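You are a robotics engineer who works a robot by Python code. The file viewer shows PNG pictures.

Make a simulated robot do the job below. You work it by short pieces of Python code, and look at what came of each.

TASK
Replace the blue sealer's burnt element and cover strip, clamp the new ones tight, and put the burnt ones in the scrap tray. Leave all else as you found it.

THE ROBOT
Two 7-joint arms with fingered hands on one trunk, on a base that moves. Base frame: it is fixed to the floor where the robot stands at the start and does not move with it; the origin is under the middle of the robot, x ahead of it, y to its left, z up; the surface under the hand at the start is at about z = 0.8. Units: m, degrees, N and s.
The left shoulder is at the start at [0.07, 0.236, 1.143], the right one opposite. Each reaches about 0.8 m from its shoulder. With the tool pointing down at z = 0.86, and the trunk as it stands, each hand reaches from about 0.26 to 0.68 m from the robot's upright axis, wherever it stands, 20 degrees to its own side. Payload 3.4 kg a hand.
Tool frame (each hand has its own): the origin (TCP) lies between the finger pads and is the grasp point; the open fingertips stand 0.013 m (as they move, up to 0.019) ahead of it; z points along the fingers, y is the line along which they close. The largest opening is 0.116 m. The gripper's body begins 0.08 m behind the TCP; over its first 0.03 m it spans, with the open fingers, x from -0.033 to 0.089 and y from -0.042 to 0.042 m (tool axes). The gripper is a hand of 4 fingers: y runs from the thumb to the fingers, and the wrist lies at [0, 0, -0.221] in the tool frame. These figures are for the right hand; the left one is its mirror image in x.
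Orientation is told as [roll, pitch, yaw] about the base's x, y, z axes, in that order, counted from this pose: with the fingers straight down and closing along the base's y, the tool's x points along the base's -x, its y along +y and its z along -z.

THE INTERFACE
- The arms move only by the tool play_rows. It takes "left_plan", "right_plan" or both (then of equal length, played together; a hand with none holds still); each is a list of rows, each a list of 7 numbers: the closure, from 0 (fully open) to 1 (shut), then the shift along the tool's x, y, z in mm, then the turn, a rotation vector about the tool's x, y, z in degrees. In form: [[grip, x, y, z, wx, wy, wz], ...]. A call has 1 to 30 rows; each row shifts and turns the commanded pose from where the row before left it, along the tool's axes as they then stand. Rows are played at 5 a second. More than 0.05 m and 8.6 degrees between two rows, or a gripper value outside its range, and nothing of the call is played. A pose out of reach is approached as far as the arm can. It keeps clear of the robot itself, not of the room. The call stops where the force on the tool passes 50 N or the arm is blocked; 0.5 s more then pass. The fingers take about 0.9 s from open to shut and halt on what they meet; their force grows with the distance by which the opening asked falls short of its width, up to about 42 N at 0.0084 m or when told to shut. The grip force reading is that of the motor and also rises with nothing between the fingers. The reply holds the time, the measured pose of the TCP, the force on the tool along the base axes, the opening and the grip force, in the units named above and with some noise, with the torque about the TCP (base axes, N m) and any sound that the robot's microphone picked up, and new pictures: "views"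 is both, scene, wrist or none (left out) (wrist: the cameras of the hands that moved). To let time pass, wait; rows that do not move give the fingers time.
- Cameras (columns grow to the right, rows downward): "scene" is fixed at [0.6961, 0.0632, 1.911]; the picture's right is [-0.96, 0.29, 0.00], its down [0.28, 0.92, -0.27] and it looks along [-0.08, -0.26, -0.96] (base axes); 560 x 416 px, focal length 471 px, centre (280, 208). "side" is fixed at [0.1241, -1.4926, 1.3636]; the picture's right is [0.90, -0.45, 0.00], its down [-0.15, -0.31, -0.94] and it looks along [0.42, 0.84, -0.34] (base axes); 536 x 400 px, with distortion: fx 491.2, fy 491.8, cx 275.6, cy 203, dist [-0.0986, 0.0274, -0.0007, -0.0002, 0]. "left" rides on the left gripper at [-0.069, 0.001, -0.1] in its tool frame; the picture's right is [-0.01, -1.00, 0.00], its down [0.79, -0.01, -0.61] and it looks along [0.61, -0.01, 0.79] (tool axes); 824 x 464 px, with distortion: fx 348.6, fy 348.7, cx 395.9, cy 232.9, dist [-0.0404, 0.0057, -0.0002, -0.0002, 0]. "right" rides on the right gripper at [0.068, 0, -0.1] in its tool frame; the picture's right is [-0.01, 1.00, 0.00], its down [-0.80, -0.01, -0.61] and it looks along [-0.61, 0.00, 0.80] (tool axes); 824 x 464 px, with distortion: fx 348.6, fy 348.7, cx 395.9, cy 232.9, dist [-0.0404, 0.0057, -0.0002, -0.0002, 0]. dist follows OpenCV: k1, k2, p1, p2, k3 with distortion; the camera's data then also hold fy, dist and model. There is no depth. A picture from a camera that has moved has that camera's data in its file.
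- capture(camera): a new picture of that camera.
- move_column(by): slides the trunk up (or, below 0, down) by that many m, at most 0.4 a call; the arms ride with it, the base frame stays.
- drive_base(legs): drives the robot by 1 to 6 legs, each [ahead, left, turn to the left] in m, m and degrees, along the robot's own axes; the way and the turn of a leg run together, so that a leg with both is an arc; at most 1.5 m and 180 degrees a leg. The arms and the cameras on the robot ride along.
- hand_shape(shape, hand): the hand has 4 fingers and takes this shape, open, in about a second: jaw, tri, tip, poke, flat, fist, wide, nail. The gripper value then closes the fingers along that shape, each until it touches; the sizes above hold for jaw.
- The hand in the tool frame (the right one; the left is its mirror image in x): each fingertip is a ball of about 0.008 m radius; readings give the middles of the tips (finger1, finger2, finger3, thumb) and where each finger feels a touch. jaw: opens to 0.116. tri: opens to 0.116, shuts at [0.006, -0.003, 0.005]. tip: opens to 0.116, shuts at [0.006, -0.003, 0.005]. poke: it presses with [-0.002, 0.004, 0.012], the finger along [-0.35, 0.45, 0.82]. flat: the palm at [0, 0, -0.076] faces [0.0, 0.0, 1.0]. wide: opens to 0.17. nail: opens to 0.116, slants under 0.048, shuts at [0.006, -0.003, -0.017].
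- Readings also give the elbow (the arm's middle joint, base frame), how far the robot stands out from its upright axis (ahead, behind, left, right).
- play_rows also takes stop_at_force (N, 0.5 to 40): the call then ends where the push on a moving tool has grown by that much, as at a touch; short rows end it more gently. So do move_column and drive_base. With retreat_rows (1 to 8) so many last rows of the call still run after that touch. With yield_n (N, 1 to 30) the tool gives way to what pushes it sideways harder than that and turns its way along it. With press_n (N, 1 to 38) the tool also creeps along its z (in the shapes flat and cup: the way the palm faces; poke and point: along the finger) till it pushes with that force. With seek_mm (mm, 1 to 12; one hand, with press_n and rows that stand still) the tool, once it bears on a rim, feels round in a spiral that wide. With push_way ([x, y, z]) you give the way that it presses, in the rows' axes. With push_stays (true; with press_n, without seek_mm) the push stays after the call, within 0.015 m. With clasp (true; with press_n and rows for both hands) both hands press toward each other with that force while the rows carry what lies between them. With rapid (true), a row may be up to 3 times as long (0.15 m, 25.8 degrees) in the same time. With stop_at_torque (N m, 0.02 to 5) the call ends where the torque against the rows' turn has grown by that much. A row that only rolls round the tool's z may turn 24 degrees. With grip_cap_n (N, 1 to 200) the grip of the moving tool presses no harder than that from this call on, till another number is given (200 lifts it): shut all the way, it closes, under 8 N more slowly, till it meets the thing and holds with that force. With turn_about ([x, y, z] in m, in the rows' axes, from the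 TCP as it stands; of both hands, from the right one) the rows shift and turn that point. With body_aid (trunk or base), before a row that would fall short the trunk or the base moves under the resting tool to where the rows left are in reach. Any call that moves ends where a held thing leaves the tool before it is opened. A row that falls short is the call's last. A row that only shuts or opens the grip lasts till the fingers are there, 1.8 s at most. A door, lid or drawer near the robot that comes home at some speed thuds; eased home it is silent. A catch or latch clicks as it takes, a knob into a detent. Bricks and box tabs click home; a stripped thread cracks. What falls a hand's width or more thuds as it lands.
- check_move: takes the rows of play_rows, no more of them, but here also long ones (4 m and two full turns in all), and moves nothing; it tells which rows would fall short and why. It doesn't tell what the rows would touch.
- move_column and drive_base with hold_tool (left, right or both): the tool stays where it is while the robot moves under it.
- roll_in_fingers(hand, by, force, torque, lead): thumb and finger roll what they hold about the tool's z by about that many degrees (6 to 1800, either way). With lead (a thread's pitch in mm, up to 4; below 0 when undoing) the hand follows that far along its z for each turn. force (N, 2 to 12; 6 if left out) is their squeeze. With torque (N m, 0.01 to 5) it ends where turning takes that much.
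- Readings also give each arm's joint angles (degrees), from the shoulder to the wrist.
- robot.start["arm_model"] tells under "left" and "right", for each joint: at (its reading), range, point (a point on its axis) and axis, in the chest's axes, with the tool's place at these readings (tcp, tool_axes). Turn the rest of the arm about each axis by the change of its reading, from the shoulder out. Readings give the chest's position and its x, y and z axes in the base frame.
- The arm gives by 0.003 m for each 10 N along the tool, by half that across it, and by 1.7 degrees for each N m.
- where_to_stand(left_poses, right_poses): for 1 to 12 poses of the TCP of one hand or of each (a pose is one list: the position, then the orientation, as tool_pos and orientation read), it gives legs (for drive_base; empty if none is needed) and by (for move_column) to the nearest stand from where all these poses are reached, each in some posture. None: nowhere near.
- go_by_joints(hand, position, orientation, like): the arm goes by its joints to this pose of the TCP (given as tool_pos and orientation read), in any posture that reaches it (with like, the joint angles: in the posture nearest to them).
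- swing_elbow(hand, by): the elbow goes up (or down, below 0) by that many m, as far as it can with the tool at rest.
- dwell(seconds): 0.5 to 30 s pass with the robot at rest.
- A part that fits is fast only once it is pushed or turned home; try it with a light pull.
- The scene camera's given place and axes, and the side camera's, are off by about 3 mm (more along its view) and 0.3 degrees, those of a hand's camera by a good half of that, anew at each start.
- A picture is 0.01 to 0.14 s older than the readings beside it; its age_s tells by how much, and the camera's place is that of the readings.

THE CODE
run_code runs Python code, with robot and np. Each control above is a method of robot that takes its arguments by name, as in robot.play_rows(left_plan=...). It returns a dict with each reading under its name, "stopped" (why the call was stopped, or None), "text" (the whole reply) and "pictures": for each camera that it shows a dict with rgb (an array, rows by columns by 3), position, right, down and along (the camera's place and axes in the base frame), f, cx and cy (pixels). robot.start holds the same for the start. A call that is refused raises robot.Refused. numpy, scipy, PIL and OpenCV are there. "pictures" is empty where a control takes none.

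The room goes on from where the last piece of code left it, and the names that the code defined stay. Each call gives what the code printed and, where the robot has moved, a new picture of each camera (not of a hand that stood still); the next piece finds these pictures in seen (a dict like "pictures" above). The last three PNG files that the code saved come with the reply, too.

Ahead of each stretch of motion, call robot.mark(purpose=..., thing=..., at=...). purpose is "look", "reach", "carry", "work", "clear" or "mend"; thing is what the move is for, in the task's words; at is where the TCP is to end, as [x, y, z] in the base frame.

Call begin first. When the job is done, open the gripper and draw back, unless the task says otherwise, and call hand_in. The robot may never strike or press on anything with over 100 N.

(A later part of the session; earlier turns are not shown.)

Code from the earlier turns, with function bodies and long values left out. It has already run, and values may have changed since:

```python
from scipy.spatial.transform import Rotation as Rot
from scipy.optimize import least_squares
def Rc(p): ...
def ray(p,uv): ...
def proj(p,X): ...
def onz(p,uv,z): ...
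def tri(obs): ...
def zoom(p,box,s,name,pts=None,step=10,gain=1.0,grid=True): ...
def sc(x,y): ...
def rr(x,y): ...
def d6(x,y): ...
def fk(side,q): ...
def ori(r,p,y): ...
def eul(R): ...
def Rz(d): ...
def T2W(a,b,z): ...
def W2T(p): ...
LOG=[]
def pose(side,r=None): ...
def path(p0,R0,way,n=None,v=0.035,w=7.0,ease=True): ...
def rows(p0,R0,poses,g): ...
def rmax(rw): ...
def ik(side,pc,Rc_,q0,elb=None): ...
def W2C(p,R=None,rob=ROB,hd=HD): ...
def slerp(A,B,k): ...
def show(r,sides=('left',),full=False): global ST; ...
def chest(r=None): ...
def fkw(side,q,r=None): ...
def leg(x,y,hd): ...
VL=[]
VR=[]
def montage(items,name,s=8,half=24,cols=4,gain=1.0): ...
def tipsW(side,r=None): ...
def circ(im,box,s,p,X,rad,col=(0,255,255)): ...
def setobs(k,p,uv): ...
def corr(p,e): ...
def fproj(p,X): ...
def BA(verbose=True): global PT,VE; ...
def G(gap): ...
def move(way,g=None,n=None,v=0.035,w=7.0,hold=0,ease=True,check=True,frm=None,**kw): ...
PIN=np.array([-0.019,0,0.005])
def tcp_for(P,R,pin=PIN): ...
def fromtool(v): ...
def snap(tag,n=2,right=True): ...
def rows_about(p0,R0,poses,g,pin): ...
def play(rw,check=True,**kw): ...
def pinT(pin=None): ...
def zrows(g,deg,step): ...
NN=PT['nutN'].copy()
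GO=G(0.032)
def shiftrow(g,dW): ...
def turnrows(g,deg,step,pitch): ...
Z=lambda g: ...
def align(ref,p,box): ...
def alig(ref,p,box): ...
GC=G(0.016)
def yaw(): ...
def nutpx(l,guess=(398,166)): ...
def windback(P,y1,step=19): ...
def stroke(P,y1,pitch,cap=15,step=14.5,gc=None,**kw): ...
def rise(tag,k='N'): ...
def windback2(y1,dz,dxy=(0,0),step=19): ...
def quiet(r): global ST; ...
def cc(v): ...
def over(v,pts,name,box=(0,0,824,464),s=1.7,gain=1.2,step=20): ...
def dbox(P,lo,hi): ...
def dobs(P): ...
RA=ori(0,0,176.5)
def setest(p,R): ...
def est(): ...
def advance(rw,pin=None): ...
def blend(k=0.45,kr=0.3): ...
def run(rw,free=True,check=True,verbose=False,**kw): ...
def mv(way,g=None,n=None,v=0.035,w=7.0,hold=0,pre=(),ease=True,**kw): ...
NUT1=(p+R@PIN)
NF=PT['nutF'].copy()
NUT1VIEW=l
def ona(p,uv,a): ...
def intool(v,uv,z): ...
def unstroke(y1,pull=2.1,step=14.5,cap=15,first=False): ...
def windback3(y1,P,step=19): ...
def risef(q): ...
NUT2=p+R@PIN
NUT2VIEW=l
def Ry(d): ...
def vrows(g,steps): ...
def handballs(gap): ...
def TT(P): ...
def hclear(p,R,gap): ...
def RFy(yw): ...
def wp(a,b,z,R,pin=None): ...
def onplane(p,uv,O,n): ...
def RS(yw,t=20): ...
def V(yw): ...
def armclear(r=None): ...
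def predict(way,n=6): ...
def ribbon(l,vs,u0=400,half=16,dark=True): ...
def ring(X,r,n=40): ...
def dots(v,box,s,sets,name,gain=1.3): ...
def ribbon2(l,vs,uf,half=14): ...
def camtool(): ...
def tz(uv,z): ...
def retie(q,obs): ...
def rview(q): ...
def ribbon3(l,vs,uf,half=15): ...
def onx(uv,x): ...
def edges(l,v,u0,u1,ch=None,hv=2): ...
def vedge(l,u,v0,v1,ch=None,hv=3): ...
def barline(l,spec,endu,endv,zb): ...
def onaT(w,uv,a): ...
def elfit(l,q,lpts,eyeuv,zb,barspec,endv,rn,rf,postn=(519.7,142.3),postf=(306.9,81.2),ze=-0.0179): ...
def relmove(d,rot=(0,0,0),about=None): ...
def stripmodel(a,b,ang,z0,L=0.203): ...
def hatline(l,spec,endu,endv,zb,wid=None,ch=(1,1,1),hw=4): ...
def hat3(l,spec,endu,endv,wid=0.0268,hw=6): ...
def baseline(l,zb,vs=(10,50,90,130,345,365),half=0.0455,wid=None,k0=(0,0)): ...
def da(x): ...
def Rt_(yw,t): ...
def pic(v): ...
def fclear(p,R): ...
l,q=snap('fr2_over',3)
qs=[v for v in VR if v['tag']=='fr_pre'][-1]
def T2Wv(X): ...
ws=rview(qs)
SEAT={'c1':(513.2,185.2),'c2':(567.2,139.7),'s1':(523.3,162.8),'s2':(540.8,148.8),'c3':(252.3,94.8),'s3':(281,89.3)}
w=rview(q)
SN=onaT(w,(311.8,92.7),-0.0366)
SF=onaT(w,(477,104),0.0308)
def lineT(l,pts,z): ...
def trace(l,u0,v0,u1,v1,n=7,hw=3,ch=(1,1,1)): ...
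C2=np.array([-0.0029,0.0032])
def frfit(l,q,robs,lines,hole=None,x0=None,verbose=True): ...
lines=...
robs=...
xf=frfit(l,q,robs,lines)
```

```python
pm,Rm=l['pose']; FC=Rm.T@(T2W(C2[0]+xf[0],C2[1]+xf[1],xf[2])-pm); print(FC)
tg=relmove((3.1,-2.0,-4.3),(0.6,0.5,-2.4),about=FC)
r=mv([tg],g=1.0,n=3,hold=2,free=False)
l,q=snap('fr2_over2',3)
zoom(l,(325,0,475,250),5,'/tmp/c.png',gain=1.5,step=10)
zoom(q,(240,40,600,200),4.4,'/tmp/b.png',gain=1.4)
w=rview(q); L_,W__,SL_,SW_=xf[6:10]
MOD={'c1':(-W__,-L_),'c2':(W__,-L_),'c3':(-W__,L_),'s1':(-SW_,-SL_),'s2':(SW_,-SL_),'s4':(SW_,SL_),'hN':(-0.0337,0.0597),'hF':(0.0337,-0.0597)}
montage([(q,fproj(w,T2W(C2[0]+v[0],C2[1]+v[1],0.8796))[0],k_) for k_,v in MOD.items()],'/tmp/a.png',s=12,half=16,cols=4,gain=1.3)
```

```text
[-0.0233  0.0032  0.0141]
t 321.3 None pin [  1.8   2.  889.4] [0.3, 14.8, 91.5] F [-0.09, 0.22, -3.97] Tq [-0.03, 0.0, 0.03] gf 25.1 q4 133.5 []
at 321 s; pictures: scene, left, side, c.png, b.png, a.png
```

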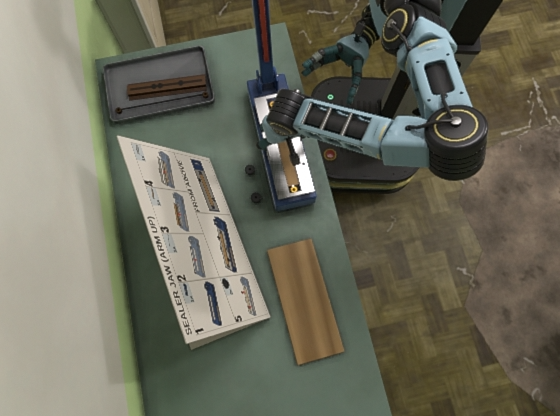

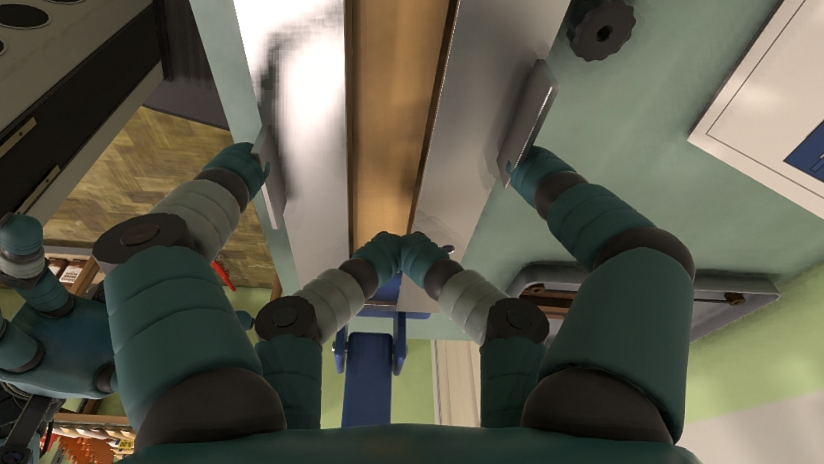

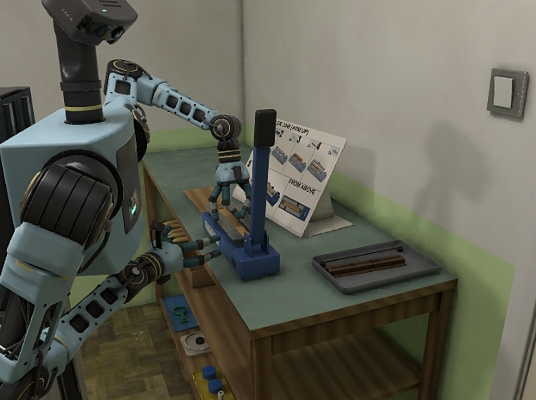

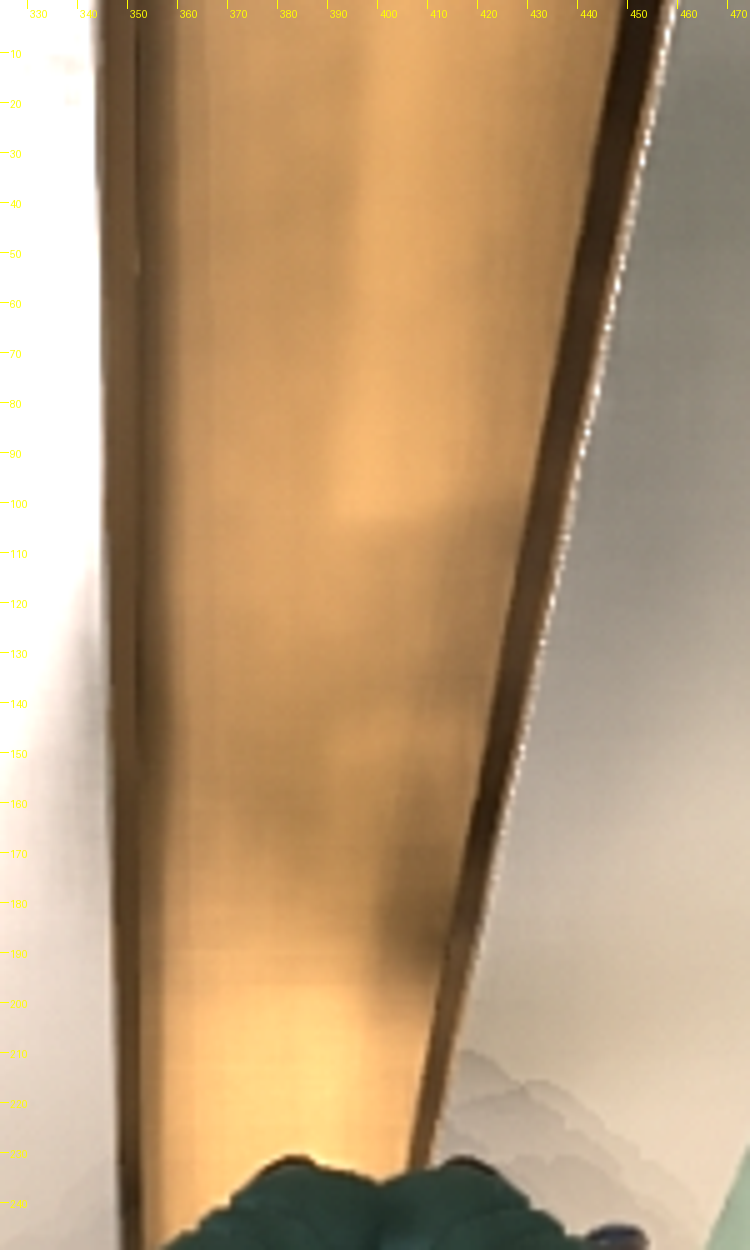

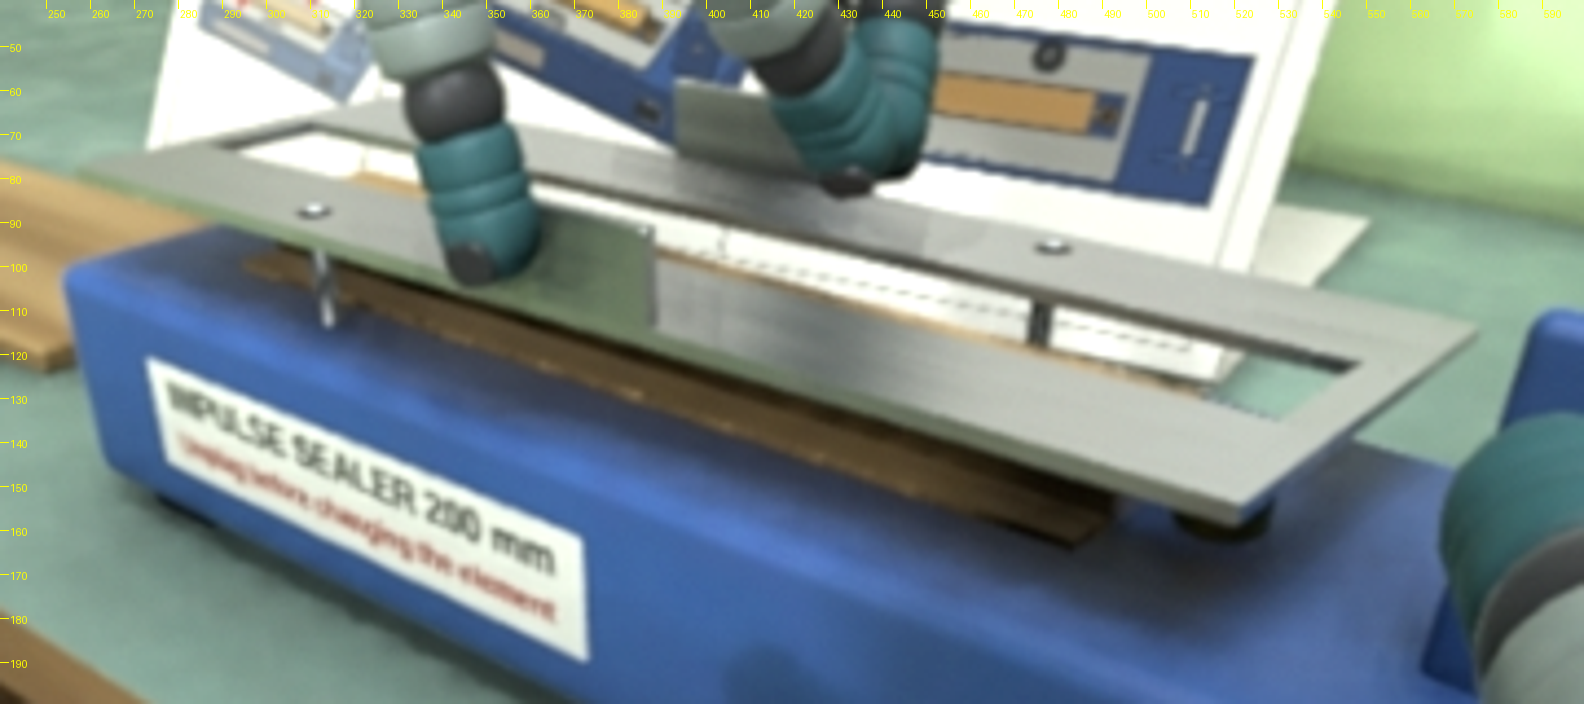

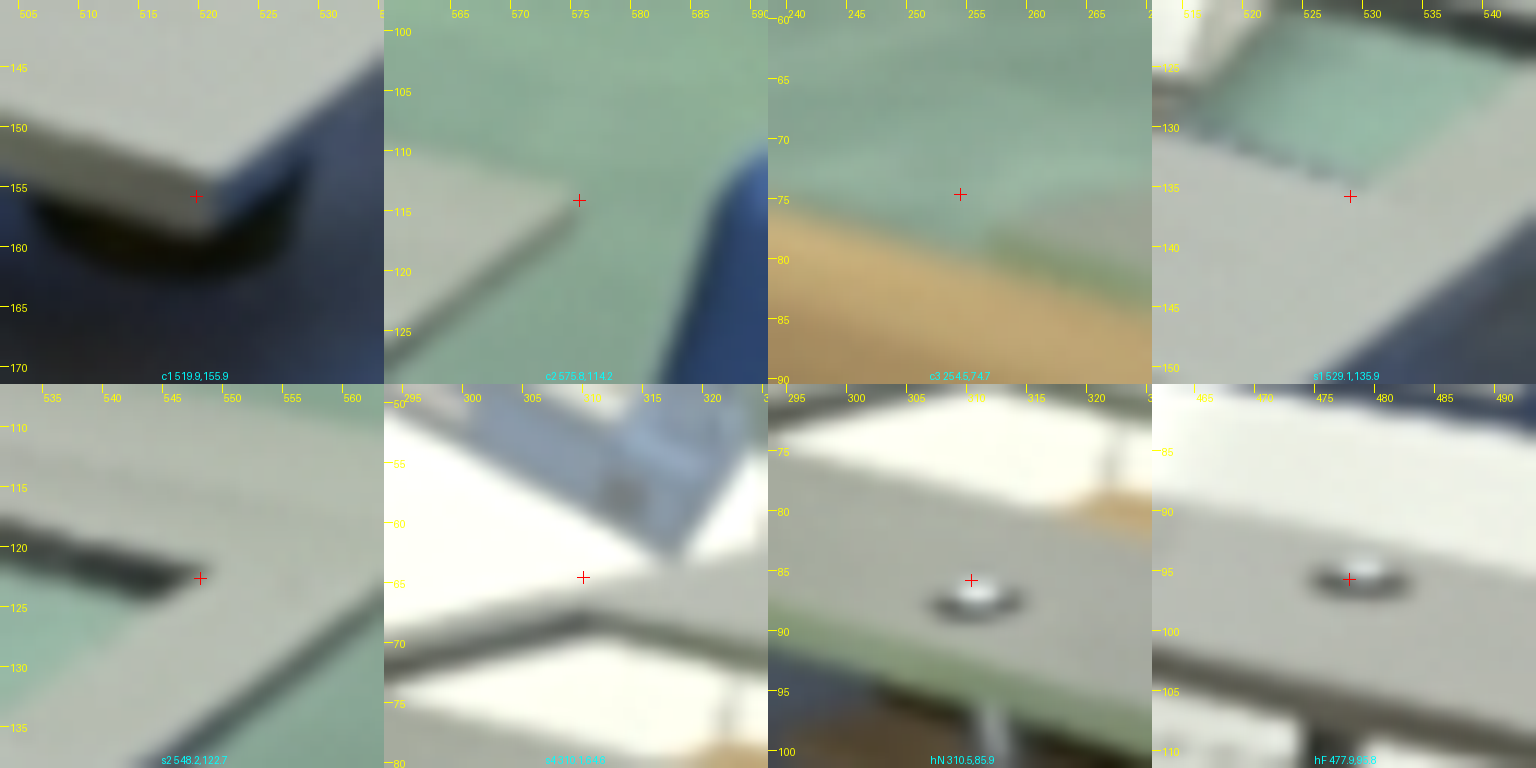

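```python
lines={'sL':[(343.7,5),(344.5,50),(345.7,110),(346.8,170),(348,230)],'sR':[(458,5),(449.8,50),(437.3,110),(424.3,170),(411,228)],'hL':[(351.8,5),(352,55),(352,115),(352.4,175),(352.7,230)],'hR':[(447.5,5),(438.5,55),(427.3,115),(416,175),(406.5,228)],'F':[(447.5,247.5)]}
robs={'hN':((310.9,87.5),0.3),'hF':((478.9,95.4),0.3),'c1':((521.7,154.8),0.5),'c2':((575.8,113.3),0.7),'s2':((549.3,121.9),0.5),'s1':((529.8,135),0.5),'s4':((310.3,67),0.7),'c3':((256.3,77),1.0)}
xf=frfit(l,q,robs,lines,x0=xf)
```

```text
frame d [  0.17  -0.26 879.05] rot [-0.58 -0.24 -0.02] sd [0.31 0.29 0.17] [0.1  0.22 0.15] dims [131.   43.2 123.3  14.6] seat [-2.   0.6] 0.85 0.8617 cam [-0.6  0.1  0.6] -0.04 hat 0.2 0.14 chi 63.6 60
hN [0.19 0.28 4.15]
hF [ 0.15 -0.15  6.42]
[ 0.5 -0.  -1.7  0.6 -0.8  0.   1.4 -0.4  0.5 -0.4  1.2  0.2  0.3 -0.9 -0.7 -0.1  1.4  0.3 -0.9 -1.8 -1.4  1.4  0.  -0.5  2.8  0.4  3.9  0.5 -2.8  0.8  1.8
  1.1 -0.6  0.1  0.6 -0.3  0.5  0.6 -0.6 -0.4 -0.   0.2  0.4 -0.3  0.7  0.8  0.3 -1.4  0.2  0.4  0.2  0.4  0.4 -0.5 -0.2 -0.3 -0.4  0.2  0.3 -0.1]
at 321 s; pictures: none, as the robot has not moved
```

```python
p,R=est()
t1=relmove((-0.15,0,-1.2),(0.35,0.1,0),about=FC)
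rw=rows(p,R,[t1],1.0)+[[1.0]+list(t1[1].T@np.array([0,0,s]))+[0,0,0] for s in (-1.2,-1.2,-1.5,-2,-2.5,-2.5,-2.5,-1.5,-1,-1,-1,-1)]
r=run(rw,stop_at_force=2.5,free=False,check=False)
l,q=snap('fr2_down',3)
print(r['left_fingertips'],r.get('left_touch'))
zoom(q,(240,50,600,230),4.4,'/tmp/b.png',gain=1.4)
```

```text
t 324.6 stopped in row 13 (left hand): the force on the tool changed by as much as was asked; the commanded pose now lies on the row's line, as far along as the tool got pin [  0.3   1.4 872.6] [0.3, 14.4, 91.4] F [0.2, 0.5, -2.7] Tq [-0.04, -0.03, -0.04] gf 24.6 q4 133.2 []
[[-0.0192, 0.0519, 0.0049], [0.0188, 0.0036, 0.0055], [0.0187, -0.006, 0.0045], [-0.0191, -0.0438, 0.0044]] [[-0.0181, 0.0461, 0.0034], None, None, [-0.0191, -0.0392, 0.0041]]
at 325 s; pictures: scene, left, side, b.png
```

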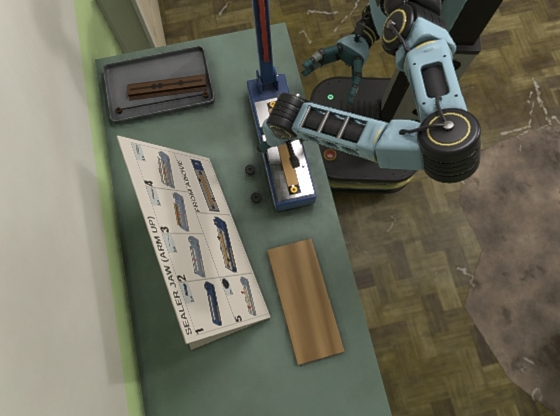

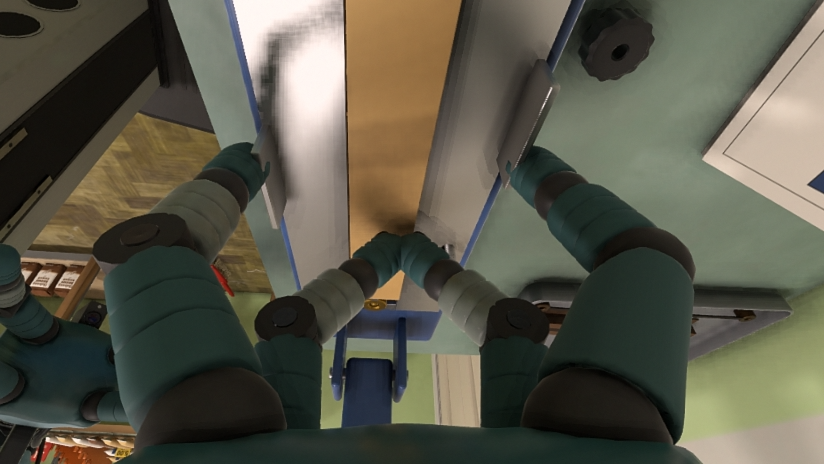

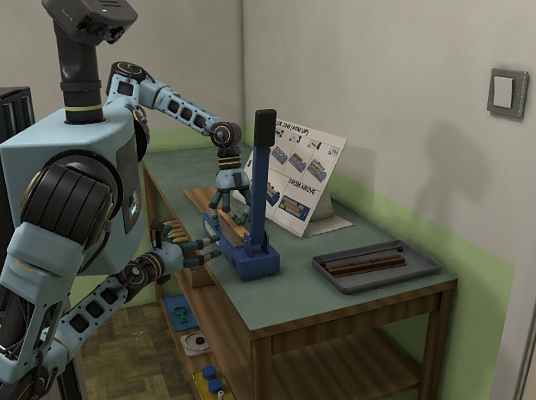

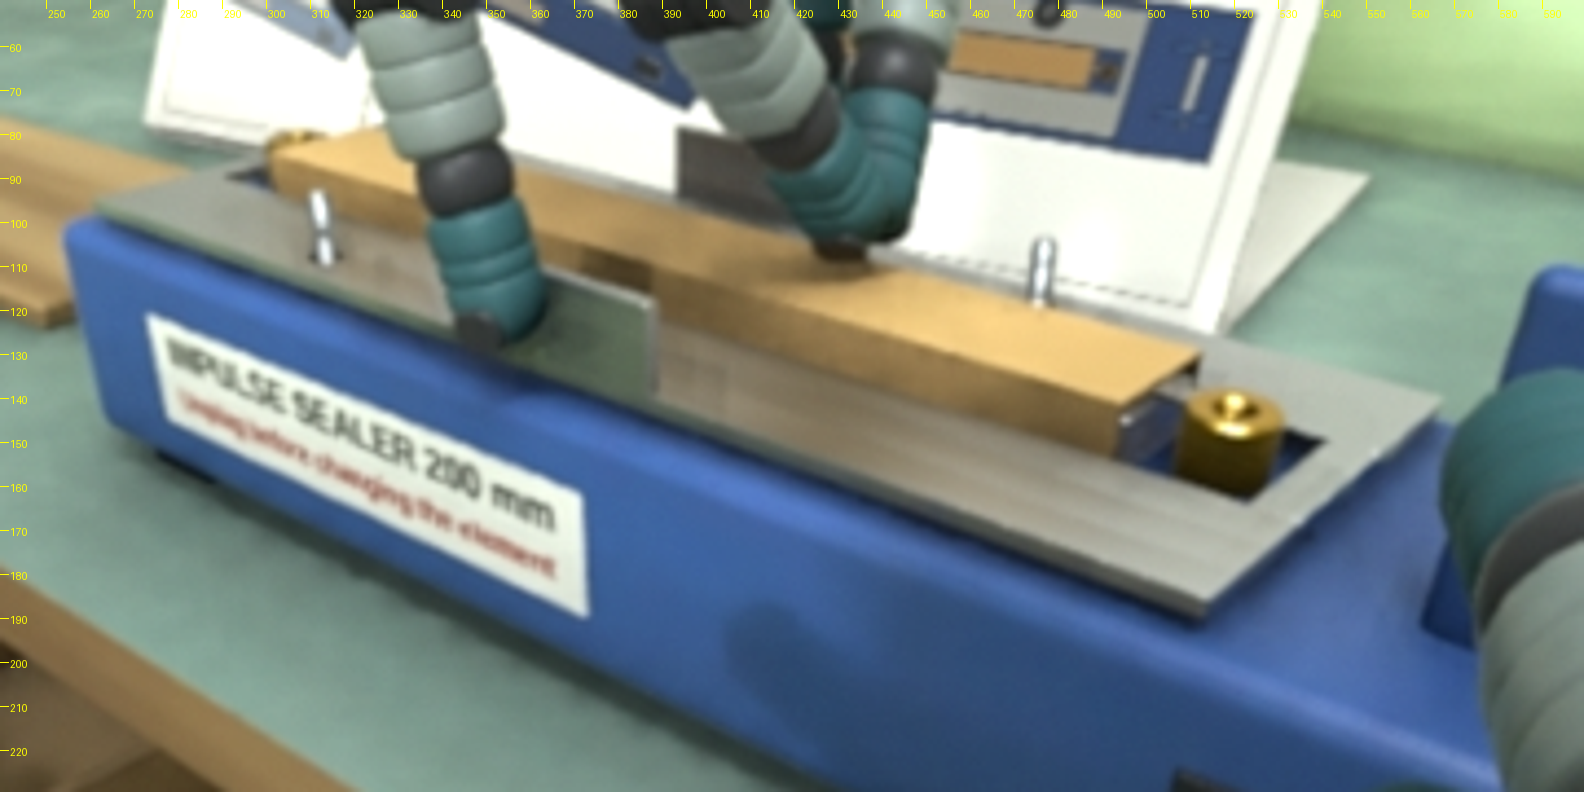

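```python
print([(i,v['tag']) for i,v in enumerate(VL)][:36])
for r_ in LOG:
    if r_['clock']<175 and r_['clock']>20:
        pp,RR=pose('left',r_); print(r_['clock'],(W2T(pp+RR@PIN)*1000).round(1),r_['left_orientation'],r_.get('left_mean force',r_['left_contact_force']),r_['left_ft_torque'][2],r_['left_grasp_force'],r_['left_finger_gap'],[int(x) for x in r_['left_joint angles']])
print(NUT1,NUT2,NN,NF,GO,GC)
```

```text
[(0, 'drive1'), (1, 'stand'), (2, 'nutN_pre'), (3, 'nutN_at'), (4, 'nutN_r1'), (5, 'nutN_s1'), (6, 'nutN_s1e'), (7, 'n2a'), (8, 'n2b'), (9, 'n2c'), (10, 'n3a'), (11, 'n3b'), (12, 'n4a'), (13, 'n4b'), (14, 'n5a'), (15, 'n5b'), (16, 'n6a'), (17, 'n6b'), (18, 'nut1_over'), (19, 'nut1_down'), (20, 'nut1_left'), (21, 'nutF_pre'), (22, 'f0a'), (23, 'f0b'), (24, 'f1a'), (25, 'f1b'), (26, 'f2a'), (27, 'f2b'), (28, 'f3a'), (29, 'f3b'), (30, 'f4a'), (31, 'f4b'), (32, 'f5a'), (33, 'f5b'), (34, 'nut2_down'), (35, 'nut2_left')]
31.9 [-39.3  71.8 877.4] [-0.9, 0.2, 69.8] [-1.33, -6.28, 0.79] 0.01 0.0 0.0226 [51, 119, -69, 141, -89, 66, 23]
34.9 [-38.9  63.5 879. ] [-0.2, 0.0, -79.7] [0.8, 0.0, 0.0] 0.0 0.0 0.0305 [51, 122, -70, 137, -86, 66, -132]
40.0 [-36.2  65.3 879.7] [0.1, -0.1, 160.6] [-3.3, 0.65, 1.87] -0.04 1.9 0.0189 [49, 113, -65, 134, -88, 70, 113]
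44.2 [-34.7  62.5 878.9] [-0.2, 0.0, -100.5] [0.1, 0.3, -0.9] -0.03 0.0 0.0307 [51, 119, -69, 136, -87, 67, -153]
50.2 [-37.   63.6 881.5] [0.0, -0.3, -170.2] [1.16, 2.86, -0.41] -0.06 8.5 0.0171 [47, 116, -63, 134, -86, 68, 140]
51.7 [-35.8  62.6 881.6] [0.0, -0.3, -170.2] [0.4, 2.8, -3.8] -0.04 6.4 0.0171 [47, 116, -63, 134, -86, 69, 140]
57.1 [-38.2  63.4 880.2] [-0.2, -0.1, -100.2] [0.1, 0.3, 0.2] -0.01 0.0 0.032 [51, 120, -69, 136, -86, 67, -153]
63.0 [-36.1  64.7 880.5] [-0.1, -0.4, -170.5] [1.06, 1.92, -2.23] -0.04 5.5 0.017 [45, 116, -62, 134, -85, 68, 140]
67.5 [-36.7  61.7 879.9] [0.0, 0.2, -100.3] [-0.9, -0.8, 0.8] -0.01 0.0 0.031 [50, 120, -68, 136, -86, 66, -152]
72.8 [-36.5  63.9 880.4] [0.0, -0.2, -170.1] [0.98, 1.48, -3.14] -0.08 8.8 0.0178 [46, 116, -63, 134, -86, 68, 140]
77.5 [-36.3  62.9 879.3] [-0.2, -0.2, -100.3] [0.8, -0.1, -0.6] -0.01 0.1 0.0323 [50, 120, -69, 136, -86, 67, -153]
82.5 [-36.3  62.7 879.6] [0.2, -0.2, -170.1] [-1.1, 3.36, -5.13] -0.07 15.0 0.0196 [46, 116, -62, 134, -85, 68, 140]
87.9 [-35.6  63.5 880.7] [-0.4, -0.2, -100.1] [-0.4, 0.1, 0.8] 0.04 0.0 0.0333 [51, 120, -69, 135, -86, 67, -153]
93.8 [-36.6  63.4 881.8] [-0.1, -0.2, -170.1] [0.39, 0.25, 0.22] 0.0 14.8 0.0193 [46, 116, -62, 134, -85, 68, 140]
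96.9 [ 88.   99.9 825.1] [-0.2, -0.1, 176.5] [-0.2, 0.4, 0.3] 0.0 15.8 0.0192 [38, 89, -53, 101, -93, 75, 117]
99.3 [ 87.9  99.6 817.3] [-0.2, -0.1, 176.5] [0.1, -1.0, 0.7] 0.0 15.4 0.0192 [38, 88, -54, 100, -94, 74, 117]
101.2 [ 87.7  99.7 855.4] [-0.2, 0.0, 176.5] [0.6, -0.4, -0.1] -0.02 0.0 0.033 [40, 91, -51, 102, -91, 79, 117]
105.9 [ 31.3 -58.3 895.8] [0.0, 0.0, -100.0] [-0.7, 0.1, -0.7] 0.01 0.0 0.033 [39, 85, -42, 129, -94, 90, -129]
107.1 [ 31.4 -55.3 879.5] [0.0, -0.1, -99.7] [-1.0, 0.1, 0.1] 0.01 0.0 0.033 [37, 85, -43, 128, -96, 87, -129]
112.7 [ 30.4 -56.2 879.2] [0.2, -0.1, -170.2] [1.6, 0.9, 1.7] -0.06 11.1 0.0184 [41, 79, -45, 125, -98, 91, 160]
117.4 [ 30.9 -56.8 881.2] [0.1, -0.2, -99.8] [0.6, -0.1, 0.9] 0.0 0.0 0.0338 [39, 85, -45, 129, -96, 87, -129]
123.1 [ 31.2 -56.6 879.6] [-0.1, -0.2, -169.7] [0.7, 1.2, 1.4] -0.09 14.7 0.0198 [37, 77, -41, 124, -99, 93, 161]
127.7 [ 30.4 -58.3 877.8] [-0.1, 0.0, -100.1] [-1.4, 0.4, 1.1] -0.02 0.0 0.0322 [39, 85, -45, 129, -96, 87, -129]
132.6 [ 30.3 -56.  879.1] [0.2, -0.1, -169.9] [1.0, 1.9, 0.8] -0.08 9.3 0.0176 [40, 78, -44, 125, -99, 92, 161]
137.2 [ 31.3 -56.7 878.7] [0.0, 0.0, -99.9] [-0.6, -1.3, 0.6] -0.02 0.1 0.0323 [38, 85, -44, 129, -96, 87, -129]
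142.8 [ 32.  -58.3 879.9] [-0.1, 0.0, -169.8] [-1.83, 1.01, -1.83] -0.04 11.9 0.0182 [39, 78, -43, 125, -99, 93, 161]
147.6 [ 32.6 -56.6 880.2] [0.2, 0.0, -99.8] [0.1, -0.8, 0.4] -0.01 0.0 0.0329 [38, 85, -44, 128, -96, 87, -129]
153.4 [ 32.2 -56.2 880.6] [0.3, 0.2, -169.6] [1.48, -1.58, -3.17] -0.01 11.6 0.0185 [41, 79, -45, 125, -98, 91, 161]
158.0 [ 30.  -54.1 879.6] [-0.1, -0.3, -99.5] [-0.1, 0.2, 0.1] 0.0 0.2 0.033 [39, 86, -45, 129, -96, 87, -129]
164.4 [ 30.  -57.  881.6] [0.2, -0.1, -169.8] [0.49, -0.12, -0.2] 0.01 15.3 0.0189 [38, 78, -41, 125, -98, 92, 161]
166.8 [ 88.   25.  821.4] [-0.1, 0.0, 177.0] [-0.4, 1.0, -0.3] 0.01 16.1 0.0189 [33, 79, -44, 106, -101, 82, 129]
168.7 [ 87.9  25.7 814.5] [0.0, 0.0, 177.0] [0.4, 0.2, 0.0] -0.03 14.9 0.0189 [32, 79, -44, 106, -102, 81, 129]
170.7 [ 87.   25.8 852.9] [-0.1, 0.1, 177.0] [0.1, 0.3, 0.2] 0.0 0.1 0.0319 [35, 81, -41, 108, -99, 86, 130]
173.7 [ -3.5   4.3 902.9] [-0.3, -0.1, 94.3] [-0.6, -0.7, 0.1] 0.01 0.0 0.0993 [35, 100, -41, 136, -88, 80, 62]
174.8 [ -3.2   5.6 869.6] [0.1, -0.1, 94.4] [0.6, 0.0, -0.6] 0.02 0.2 0.0993 [32, 98, -44, 135, -93, 76, 63]
[ 0.6548 -0.2689  0.8173] [ 0.6503 -0.3434  0.8145] [ 0.5284 -0.2975  0.8812] [ 0.5883 -0.4213  0.8814] 0.7234226447709593 0.8617113223854796
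at 325 s; pictures: none, as the robot has not moved
```

```python
def tag(t,V=VL): return [v for v in V if v['tag']==t][-1]
tg_=['f0a','f1b','f5b','nut2_down','nut2_left','n6b','nut1_down','nut1_left']
montage([(tag(t),(399,170),t) for t in tg_],'/tmp/a.png',s=3,half=66,cols=4,gain=2.0)
montage([(tag(t,VR),(477,100) if t[0]=='f' else (309,88),t) for t in ['nutF_pre','f1a','f3a','f5a','f5b','nutN_pre','n4a','n6a']],'/tmp/b.png',s=7,half=28,cols=4,gain=1.6)
for t in tg_: 
    v=tag(t); print(t,(W2T(v['pose'][0]+v['pose'][1]@PIN)*1000).round(1),np.round(np.array(v['tips'])*1000,1).tolist())
print(type(NUT1VIEW),type(NUT2VIEW)); print(np.round(eul(RA),1))
for r_ in LOG:
    if r_['clock'] in (123.1,153.4,164.4,166.8): print(r_['text'].split('right_tool_pos')[0])
```

```text
f0a [ 31.4 -55.3 879.5] [[-18.9, 23.7, 3.4], [19.1, 23.7, 5.1], [19.0, -23.9, 5.0], [-19.1, -24.4, 4.1]]
f1b [ 31.2 -56.6 879.6] [[-18.4, 16.2, 4.3], [18.7, 5.9, 0.2], [19.7, -5.8, -0.3], [-18.6, -16.5, 2.8]]
f5b [ 30.  -57.  881.6] [[-19.4, 16.4, 4.4], [18.8, 3.5, 0.0], [19.2, -6.8, -0.1], [-17.3, -17.1, 3.5]]
nut2_down [ 87.9  25.7 814.5] [[-19.4, 16.4, 4.4], [18.8, 3.5, 0.0], [19.2, -6.8, -0.1], [-17.3, -17.1, 3.5]]
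nut2_left [ 87.   25.8 852.9] [[-19.2, 24.2, 5.5], [19.7, 22.7, 3.3], [18.4, -23.0, 3.8], [-17.3, -24.7, 4.6]]
n6b [-36.6  63.4 881.8] [[-18.7, 16.9, 4.3], [18.4, 4.6, 0.4], [18.6, -5.6, 0.4], [-19.1, -17.7, 4.1]]
nut1_down [ 87.9  99.6 817.3] [[-19.9, 15.7, 3.7], [18.4, 4.6, 0.4], [18.6, -5.6, 0.4], [-19.1, -17.7, 4.1]]
nut1_left [ 87.7  99.7 855.4] [[-18.9, 23.7, 3.4], [19.1, 23.7, 5.1], [19.0, -23.9, 5.0], [-19.1, -24.4, 4.1]]
<class 'dict'> <class 'dict'>
[  0.    0.  176.5]
clock: 123.1
left_tool_pos: [0.6074, -0.418, 0.8845]
left_orientation: [-0.1, -0.2, -169.7]
left_contact_force: [0.7, 1.2, 1.4]
left_ft_torque: [-0.01, 0.04, -0.09]
left_finger_gap: 0.0198
left_grasp_force: 14.7
left_shape: tip
left_fingertips: [[-0.0184, 0.0162, 0.0043], [0.0187, 0.0059, 0.0002], [0.0197, -0.0058, -0.0003], [-0.0186, -0.0165, 0.0028]]
left_touch: [[-0.0194, 0.0119, 0.0036], -, -, [-0.0184, -0.0124, 0.0031]]
left_joint angles: [37.4, 77.8, -41.1, 124.9, -99.6, 93.1, 161.1]
left_elbow: [0.4356, -0.17, 1.0949]

clock: 153.4
left_tool_pos: [0.6084, -0.4176, 0.8857]
left_orientation: [0.3, 0.2, -169.6]
left_contact_force: [1.8, -1.2, -3.3]
left_mean force: [1.48, -1.58, -3.17]
left_ft_torque: [0.04, -0.07, -0.01]
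left_finger_gap: 0.0185
left_grasp_force: 11.6
left_shape: tip
left_fingertips: [[-0.0194, 0.0184, 0.0032], [0.0191, 0.0057, 0.0008], [0.019, -0.0064, 0.0005], [-0.0191, -0.0182, 0.0043]]
left_touch: [[-0.0184, 0.0137, 0.0039], -, -, [-0.0206, -0.0124, 0.0039]]
left_joint angles: [41.7, 79.3, -45.5, 125.3, -98.6, 91.7, 161.4]
left_elbow: [0.4339, -0.1676, 1.1073]

clock: 164.4
left_tool_pos: [0.6062, -0.4183, 0.8866]
left_orientation: [0.2, -0.1, -169.8]
left_contact_force: [1.5, 0.3, -1.1]
left_mean force: [0.49, -0.12, -0.2]
left_ft_torque: [0.0, -0.05, 0.01]
left_finger_gap: 0.0189
left_grasp_force: 15.3
left_shape: tip
left_fingertips: [[-0.0194, 0.0164, 0.0044], [0.0188, 0.0035, 0.0], [0.0192, -0.0068, -0.0001], [-0.0173, -0.0171, 0.0035]]
left_touch: [[-0.0186, 0.0127, 0.0041], -, -, [-0.0185, -0.0128, 0.0041]]
left_joint angles: [38.3, 78.9, -41.7, 125.5, -98.6, 92.6, 161.4]
left_elbow: [0.4318, -0.1675, 1.1005]

clock: 166.8
left_tool_pos: [0.6693, -0.3444, 0.8264]
left_orientation: [-0.1, 0.0, 177.0]
left_contact_force: [-0.4, 1.0, -0.3]
left_ft_torque: [0.0, 0.05, 0.01]
left_finger_gap: 0.0189
left_grasp_force: 16.1
left_shape: tip
left_fingertips: [[-0.0194, 0.0164, 0.0044], [0.0188, 0.0035, 0.0], [0.0192, -0.0068, -0.0001], [-0.0173, -0.0171, 0.0035]]
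left_touch: [[-0.0195, 0.0123, 0.0032], -, -, [-0.0183, -0.0131, 0.0041]]
left_joint angles: [33.1, 79.4, -44.1, 106.7, -101.9, 82.6, 129.6]
left_elbow: [0.4254, -0.1648, 1.0933]
at 325 s; pictures: a.png, b.png
```

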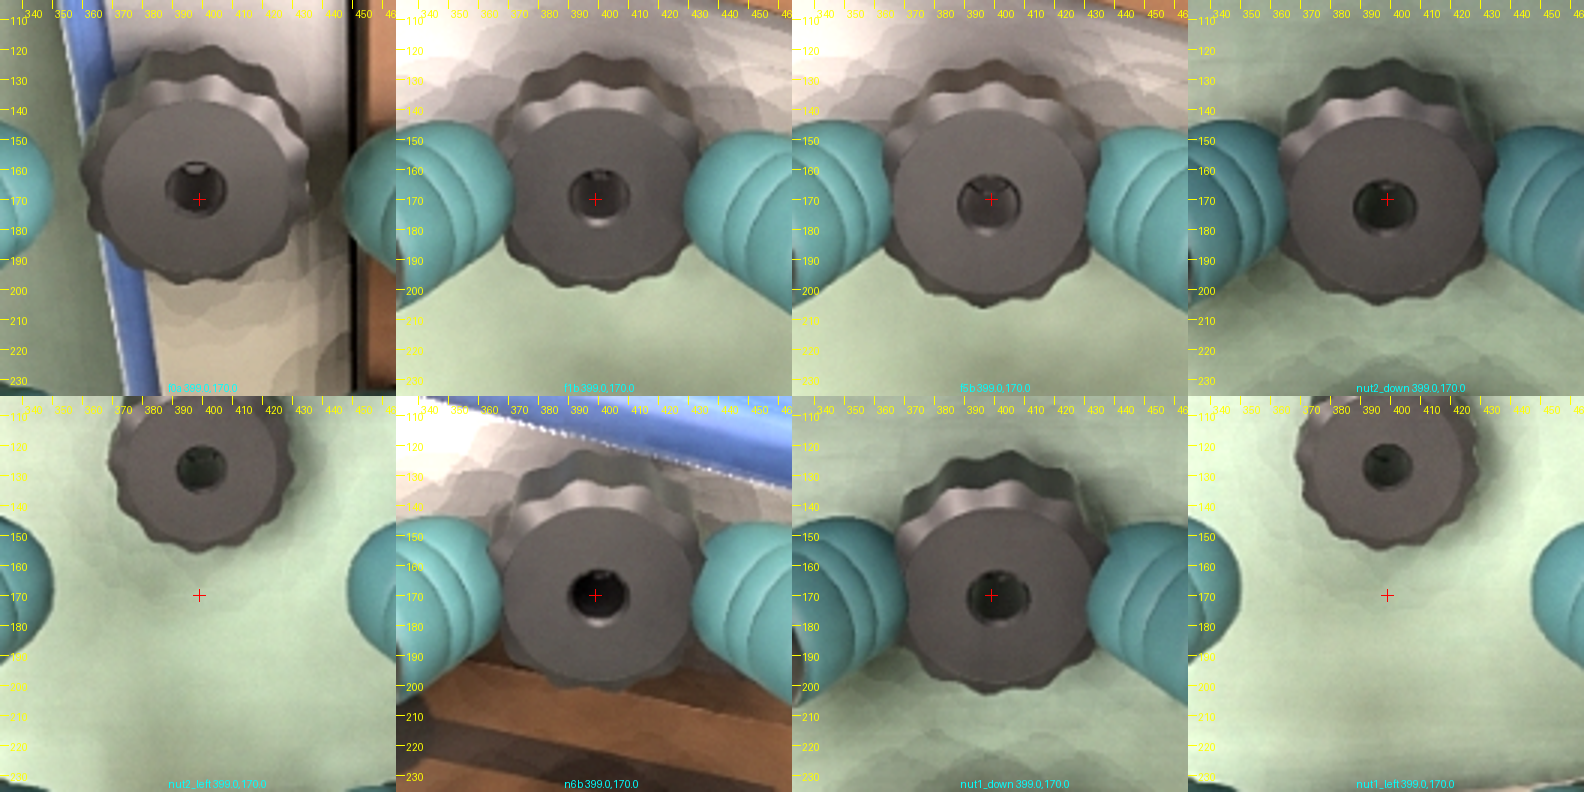

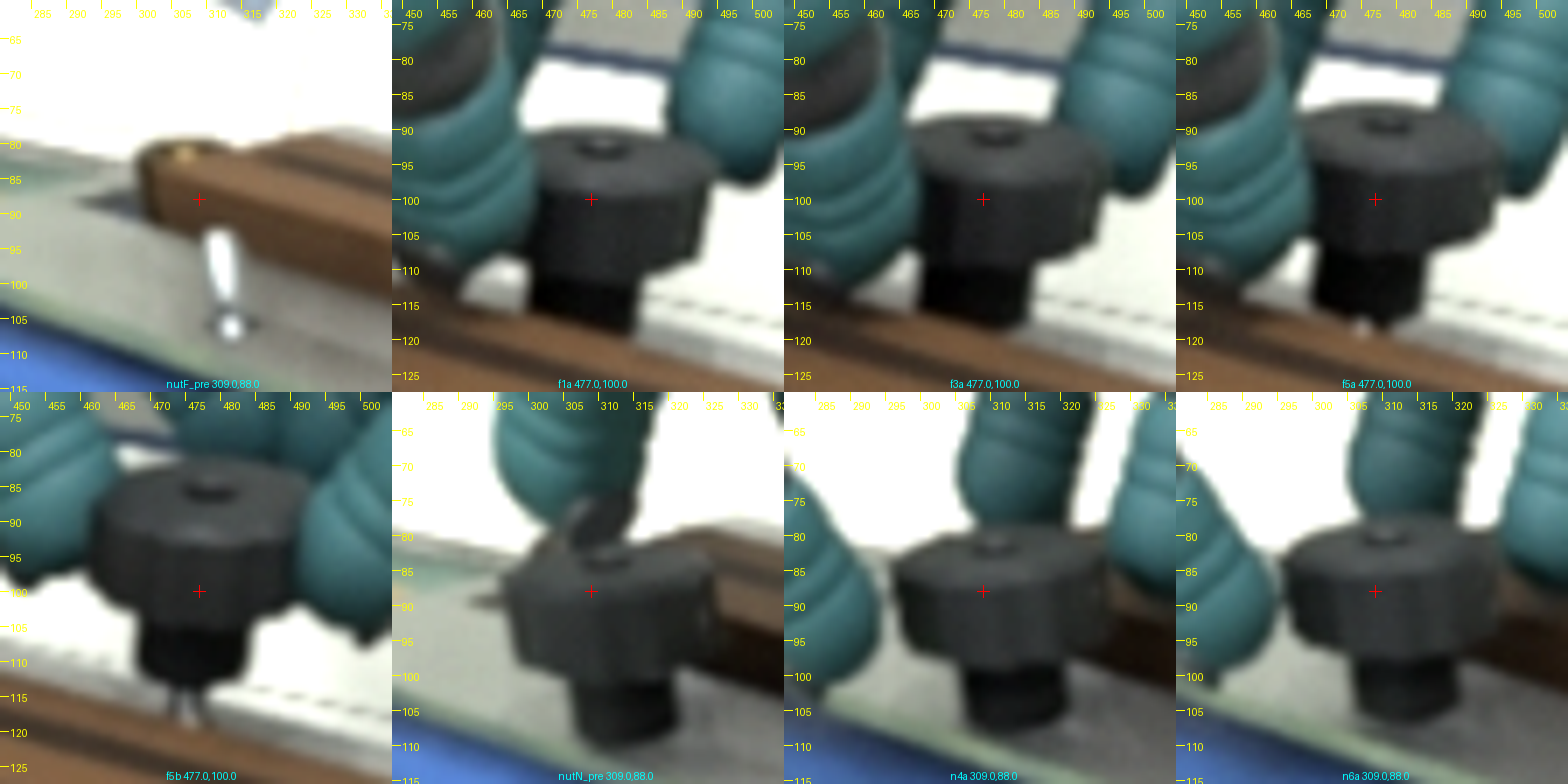

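```python
p,R=est(); P0=W2T(p+R@PIN); G102=G(0.102)
robot.mark(purpose='clear',thing='clamp frame',at=[float(x) for x in p+[0,0,0.02]])
r=run([Z(G102)]+vrows(G102,[2,8,10]),free=False,check=False,grip_cap_n=15)
way=[wp(0.035,0.04,0.905,Rt_(125,9)),wp(0.08,0.092,0.885,Rt_(168,1)),wp(0.088,0.0997,0.857,RA),wp(0.088,0.0997,0.84,RA)]
p,R=est(); ps=path(p,R,way,v=0.03,w=7.4); print([round(hclear(a,b,0.06)*1000) for a,b in ps])
robot.mark(purpose='reach',thing='first thumb nut',at=[float(x) for x in wp(0.088,0.0997,0.817,RA)[0]])
r=mv(way,g=([0,0.15,0.7,1],[G102,G102,GO,GO]),v=0.03,w=7.4,hold=1)
l,q=snap('n1_pre',2)
print(r['left_fingertips'])
def nutT(l,z,guess):
    uv,ww=nutpx(l,guess); return uv,ww
for v,g_ in ((l,(399,142)),(tag('nut1_left'),(399,127)),(tag('nut1_down'),(401,171))):
    uv,ww=nutpx(v,g_); print(uv,ww,(W2T(onz(cc(v),uv,0.822))*1000).round(1),(W2T(v['pose'][0]+v['pose'][1]@PIN)*1000).round(1))
montage([(l,(399,145),'now')],'/tmp/a.png',s=5,half=66,cols=4,gain=2.0)
zoom(q,(240,50,600,230),4.4,'/tmp/b.png',gain=1.4)
```

```text
t 327.2 None pin [  0.4   3.2 892. ] [0.2, 14.3, 91.4] F [-0.2, -0.1, 0.6] Tq [-0.02, 0.0, 0.02] gf 0.0 q4 133.7 []
[30, 33, 36, 38, 39, 40, 40, 38, 36, 33, 30, 30, 32, 33, 28]
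t 330.8 None pin [ 88.8 101.4 838.9] [0.0, -0.1, 176.5] F [1.1, -0.5, 0.2] Tq [0.02, -0.03, -0.01] gf 0.1 q4 101.3 []
   meas-est mm [ 0.8  1.7 -1.1] deg [0.01 0.1  0.  ]
[[-0.0187, 0.0239, 0.0047], [0.0181, 0.024, 0.0046], [0.0196, -0.0245, 0.0053], [-0.0194, -0.0246, 0.0052]]
[392.  142.4] 15 [ 88.2  98.9 822. ] [ 88.8 101.4 838.9]
[398.   128.28] 13 [ 87.9  99.7 822. ] [ 87.7  99.7 855.4]
[400.   170.52] 17 [ 87.8  99.9 822. ] [ 87.9  99.6 817.3]
at 331 s; pictures: scene, left, side, a.png, b.png
```

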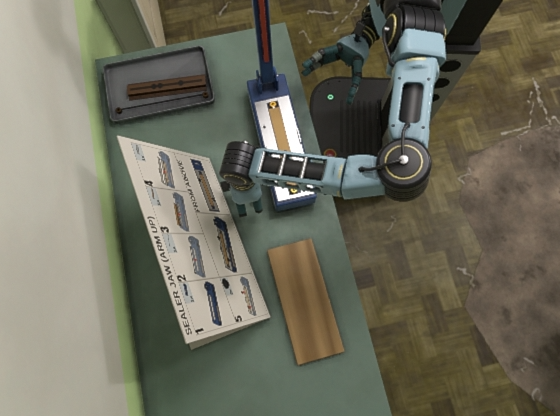

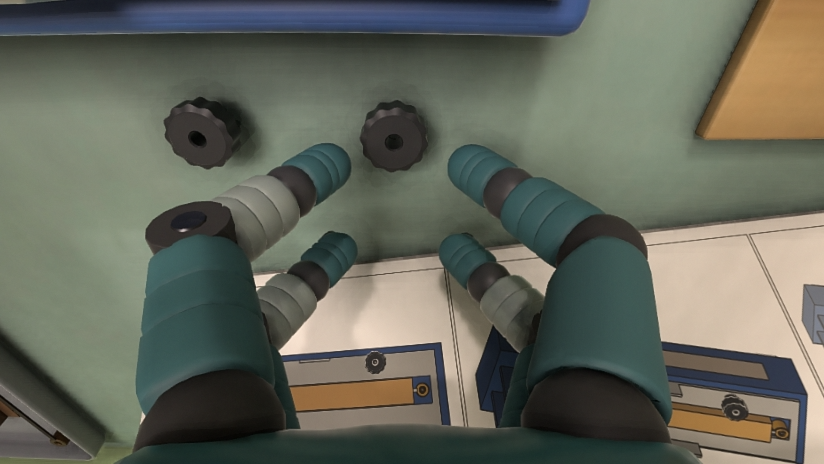

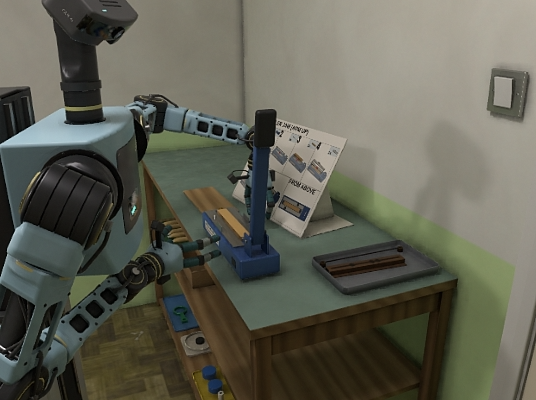

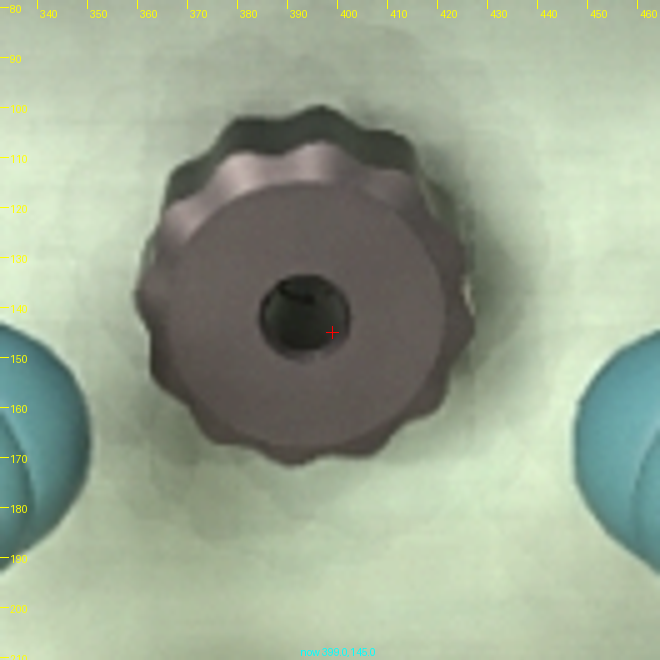

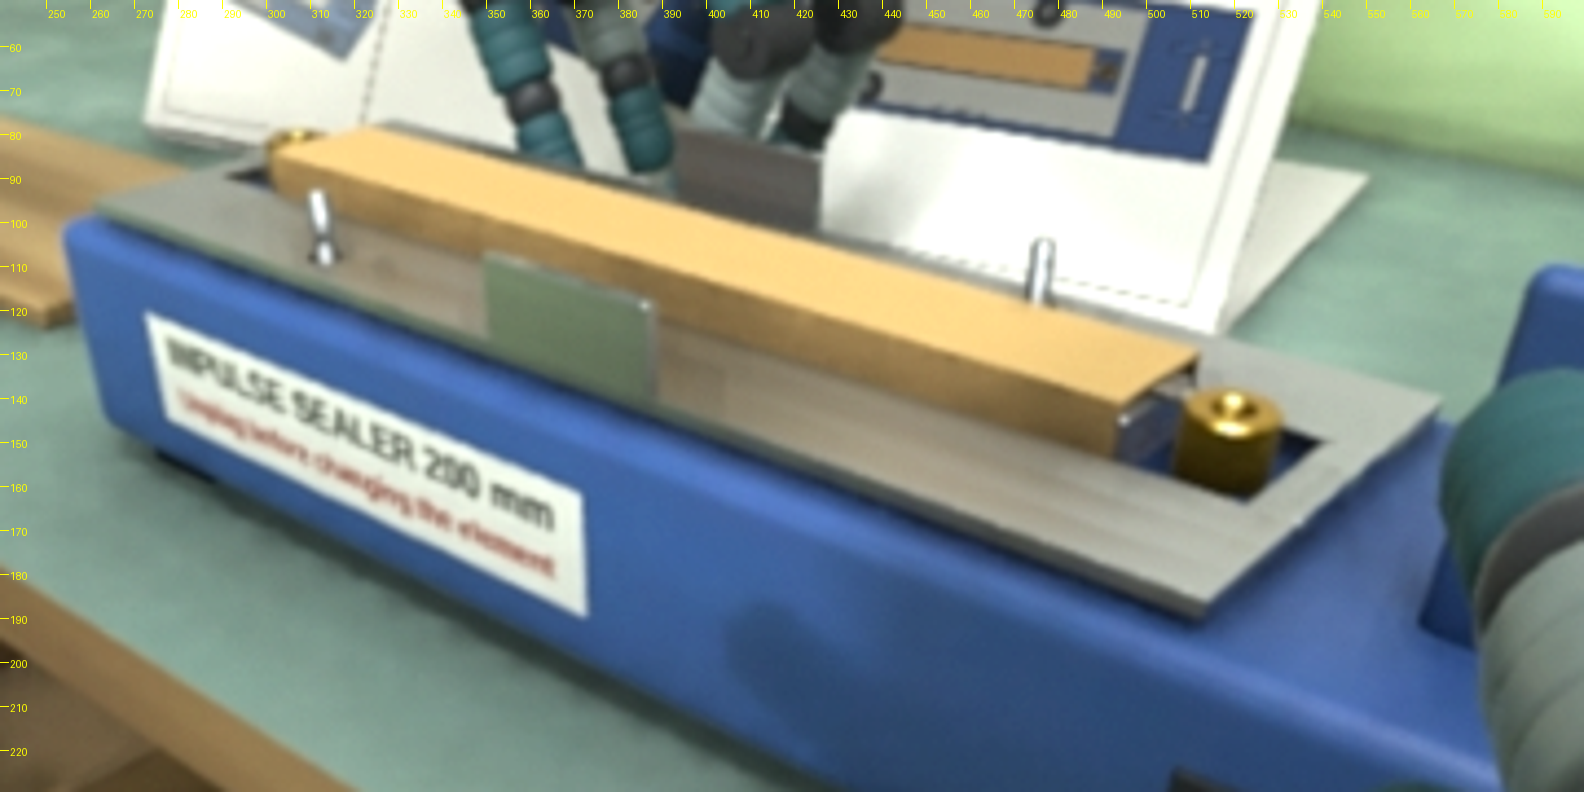

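```python
print(tz((401,171.5),0.0005)*1000,tz((400.3,169.7),0.0008)*1000,tz((398.3,171.5),0.0003)*1000,tz((399.5,169),0.0021)*1000)
zt=l['pose'][0][2]-0.822; c_=tz((393.5,141.7),zt); print(c_*1000)
p,R=est(); d=c_-np.array([-0.0188,0.0,0.0005]); print(d*1000)
t1=(p+R@np.array([d[0],d[1],0.008]),R); t2=(p+R@d,R)
r=mv([t1,t2],g=GO,v=0.008,hold=1,free=False)
l,q=snap('n1_at',2); print(nutpx(l,(399,170)))
r=run([Z(GC)]*3,grip_cap_n=15,check=False,free=False); print(r['left_fingertips'],r.get('left_touch'))
l2,q=snap('n1_grip',2)
montage([(l,(399,170),'at'),(l2,(399,170),'grip')],'/tmp/a.png',s=5,half=66,cols=4,gain=2.0)
```

```text
[-18.6743  -0.5716   0.5   ] [-19.1605  -0.3412   0.8   ] [-18.7691   0.3006   0.3   ] [-18.748   -0.1042   2.1   ]
[-19.8378   1.9212  21.9   ]
[-1.0378  1.9212 21.4   ]
t 331.9 None pin [ 86.5  98.9 818.5] [0.0, -0.1, 176.5] F [0.0, -0.7, -0.1] Tq [0.03, -0.02, 0.01] gf 0.1 q4 100.9 []
(array([400.5 , 169.08]), np.int32(18))
t 333.8 None pin [ 86.4  98.9 818.4] [0.0, -0.1, 176.5] F [0.06, -0.13, -0.1] Tq [0.01, 0.04, 0.0] gf 10.8 q4 100.9 []
[[-0.0188, 0.0166, 0.0045], [0.0191, 0.0053, 0.0008], [0.019, -0.0064, -0.0001], [-0.0192, -0.0173, 0.0042]] [[-0.0186, 0.0117, 0.0042], None, None, [-0.0179, -0.0119, 0.0036]]
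at 334 s; pictures: scene, left, side, a.png
```

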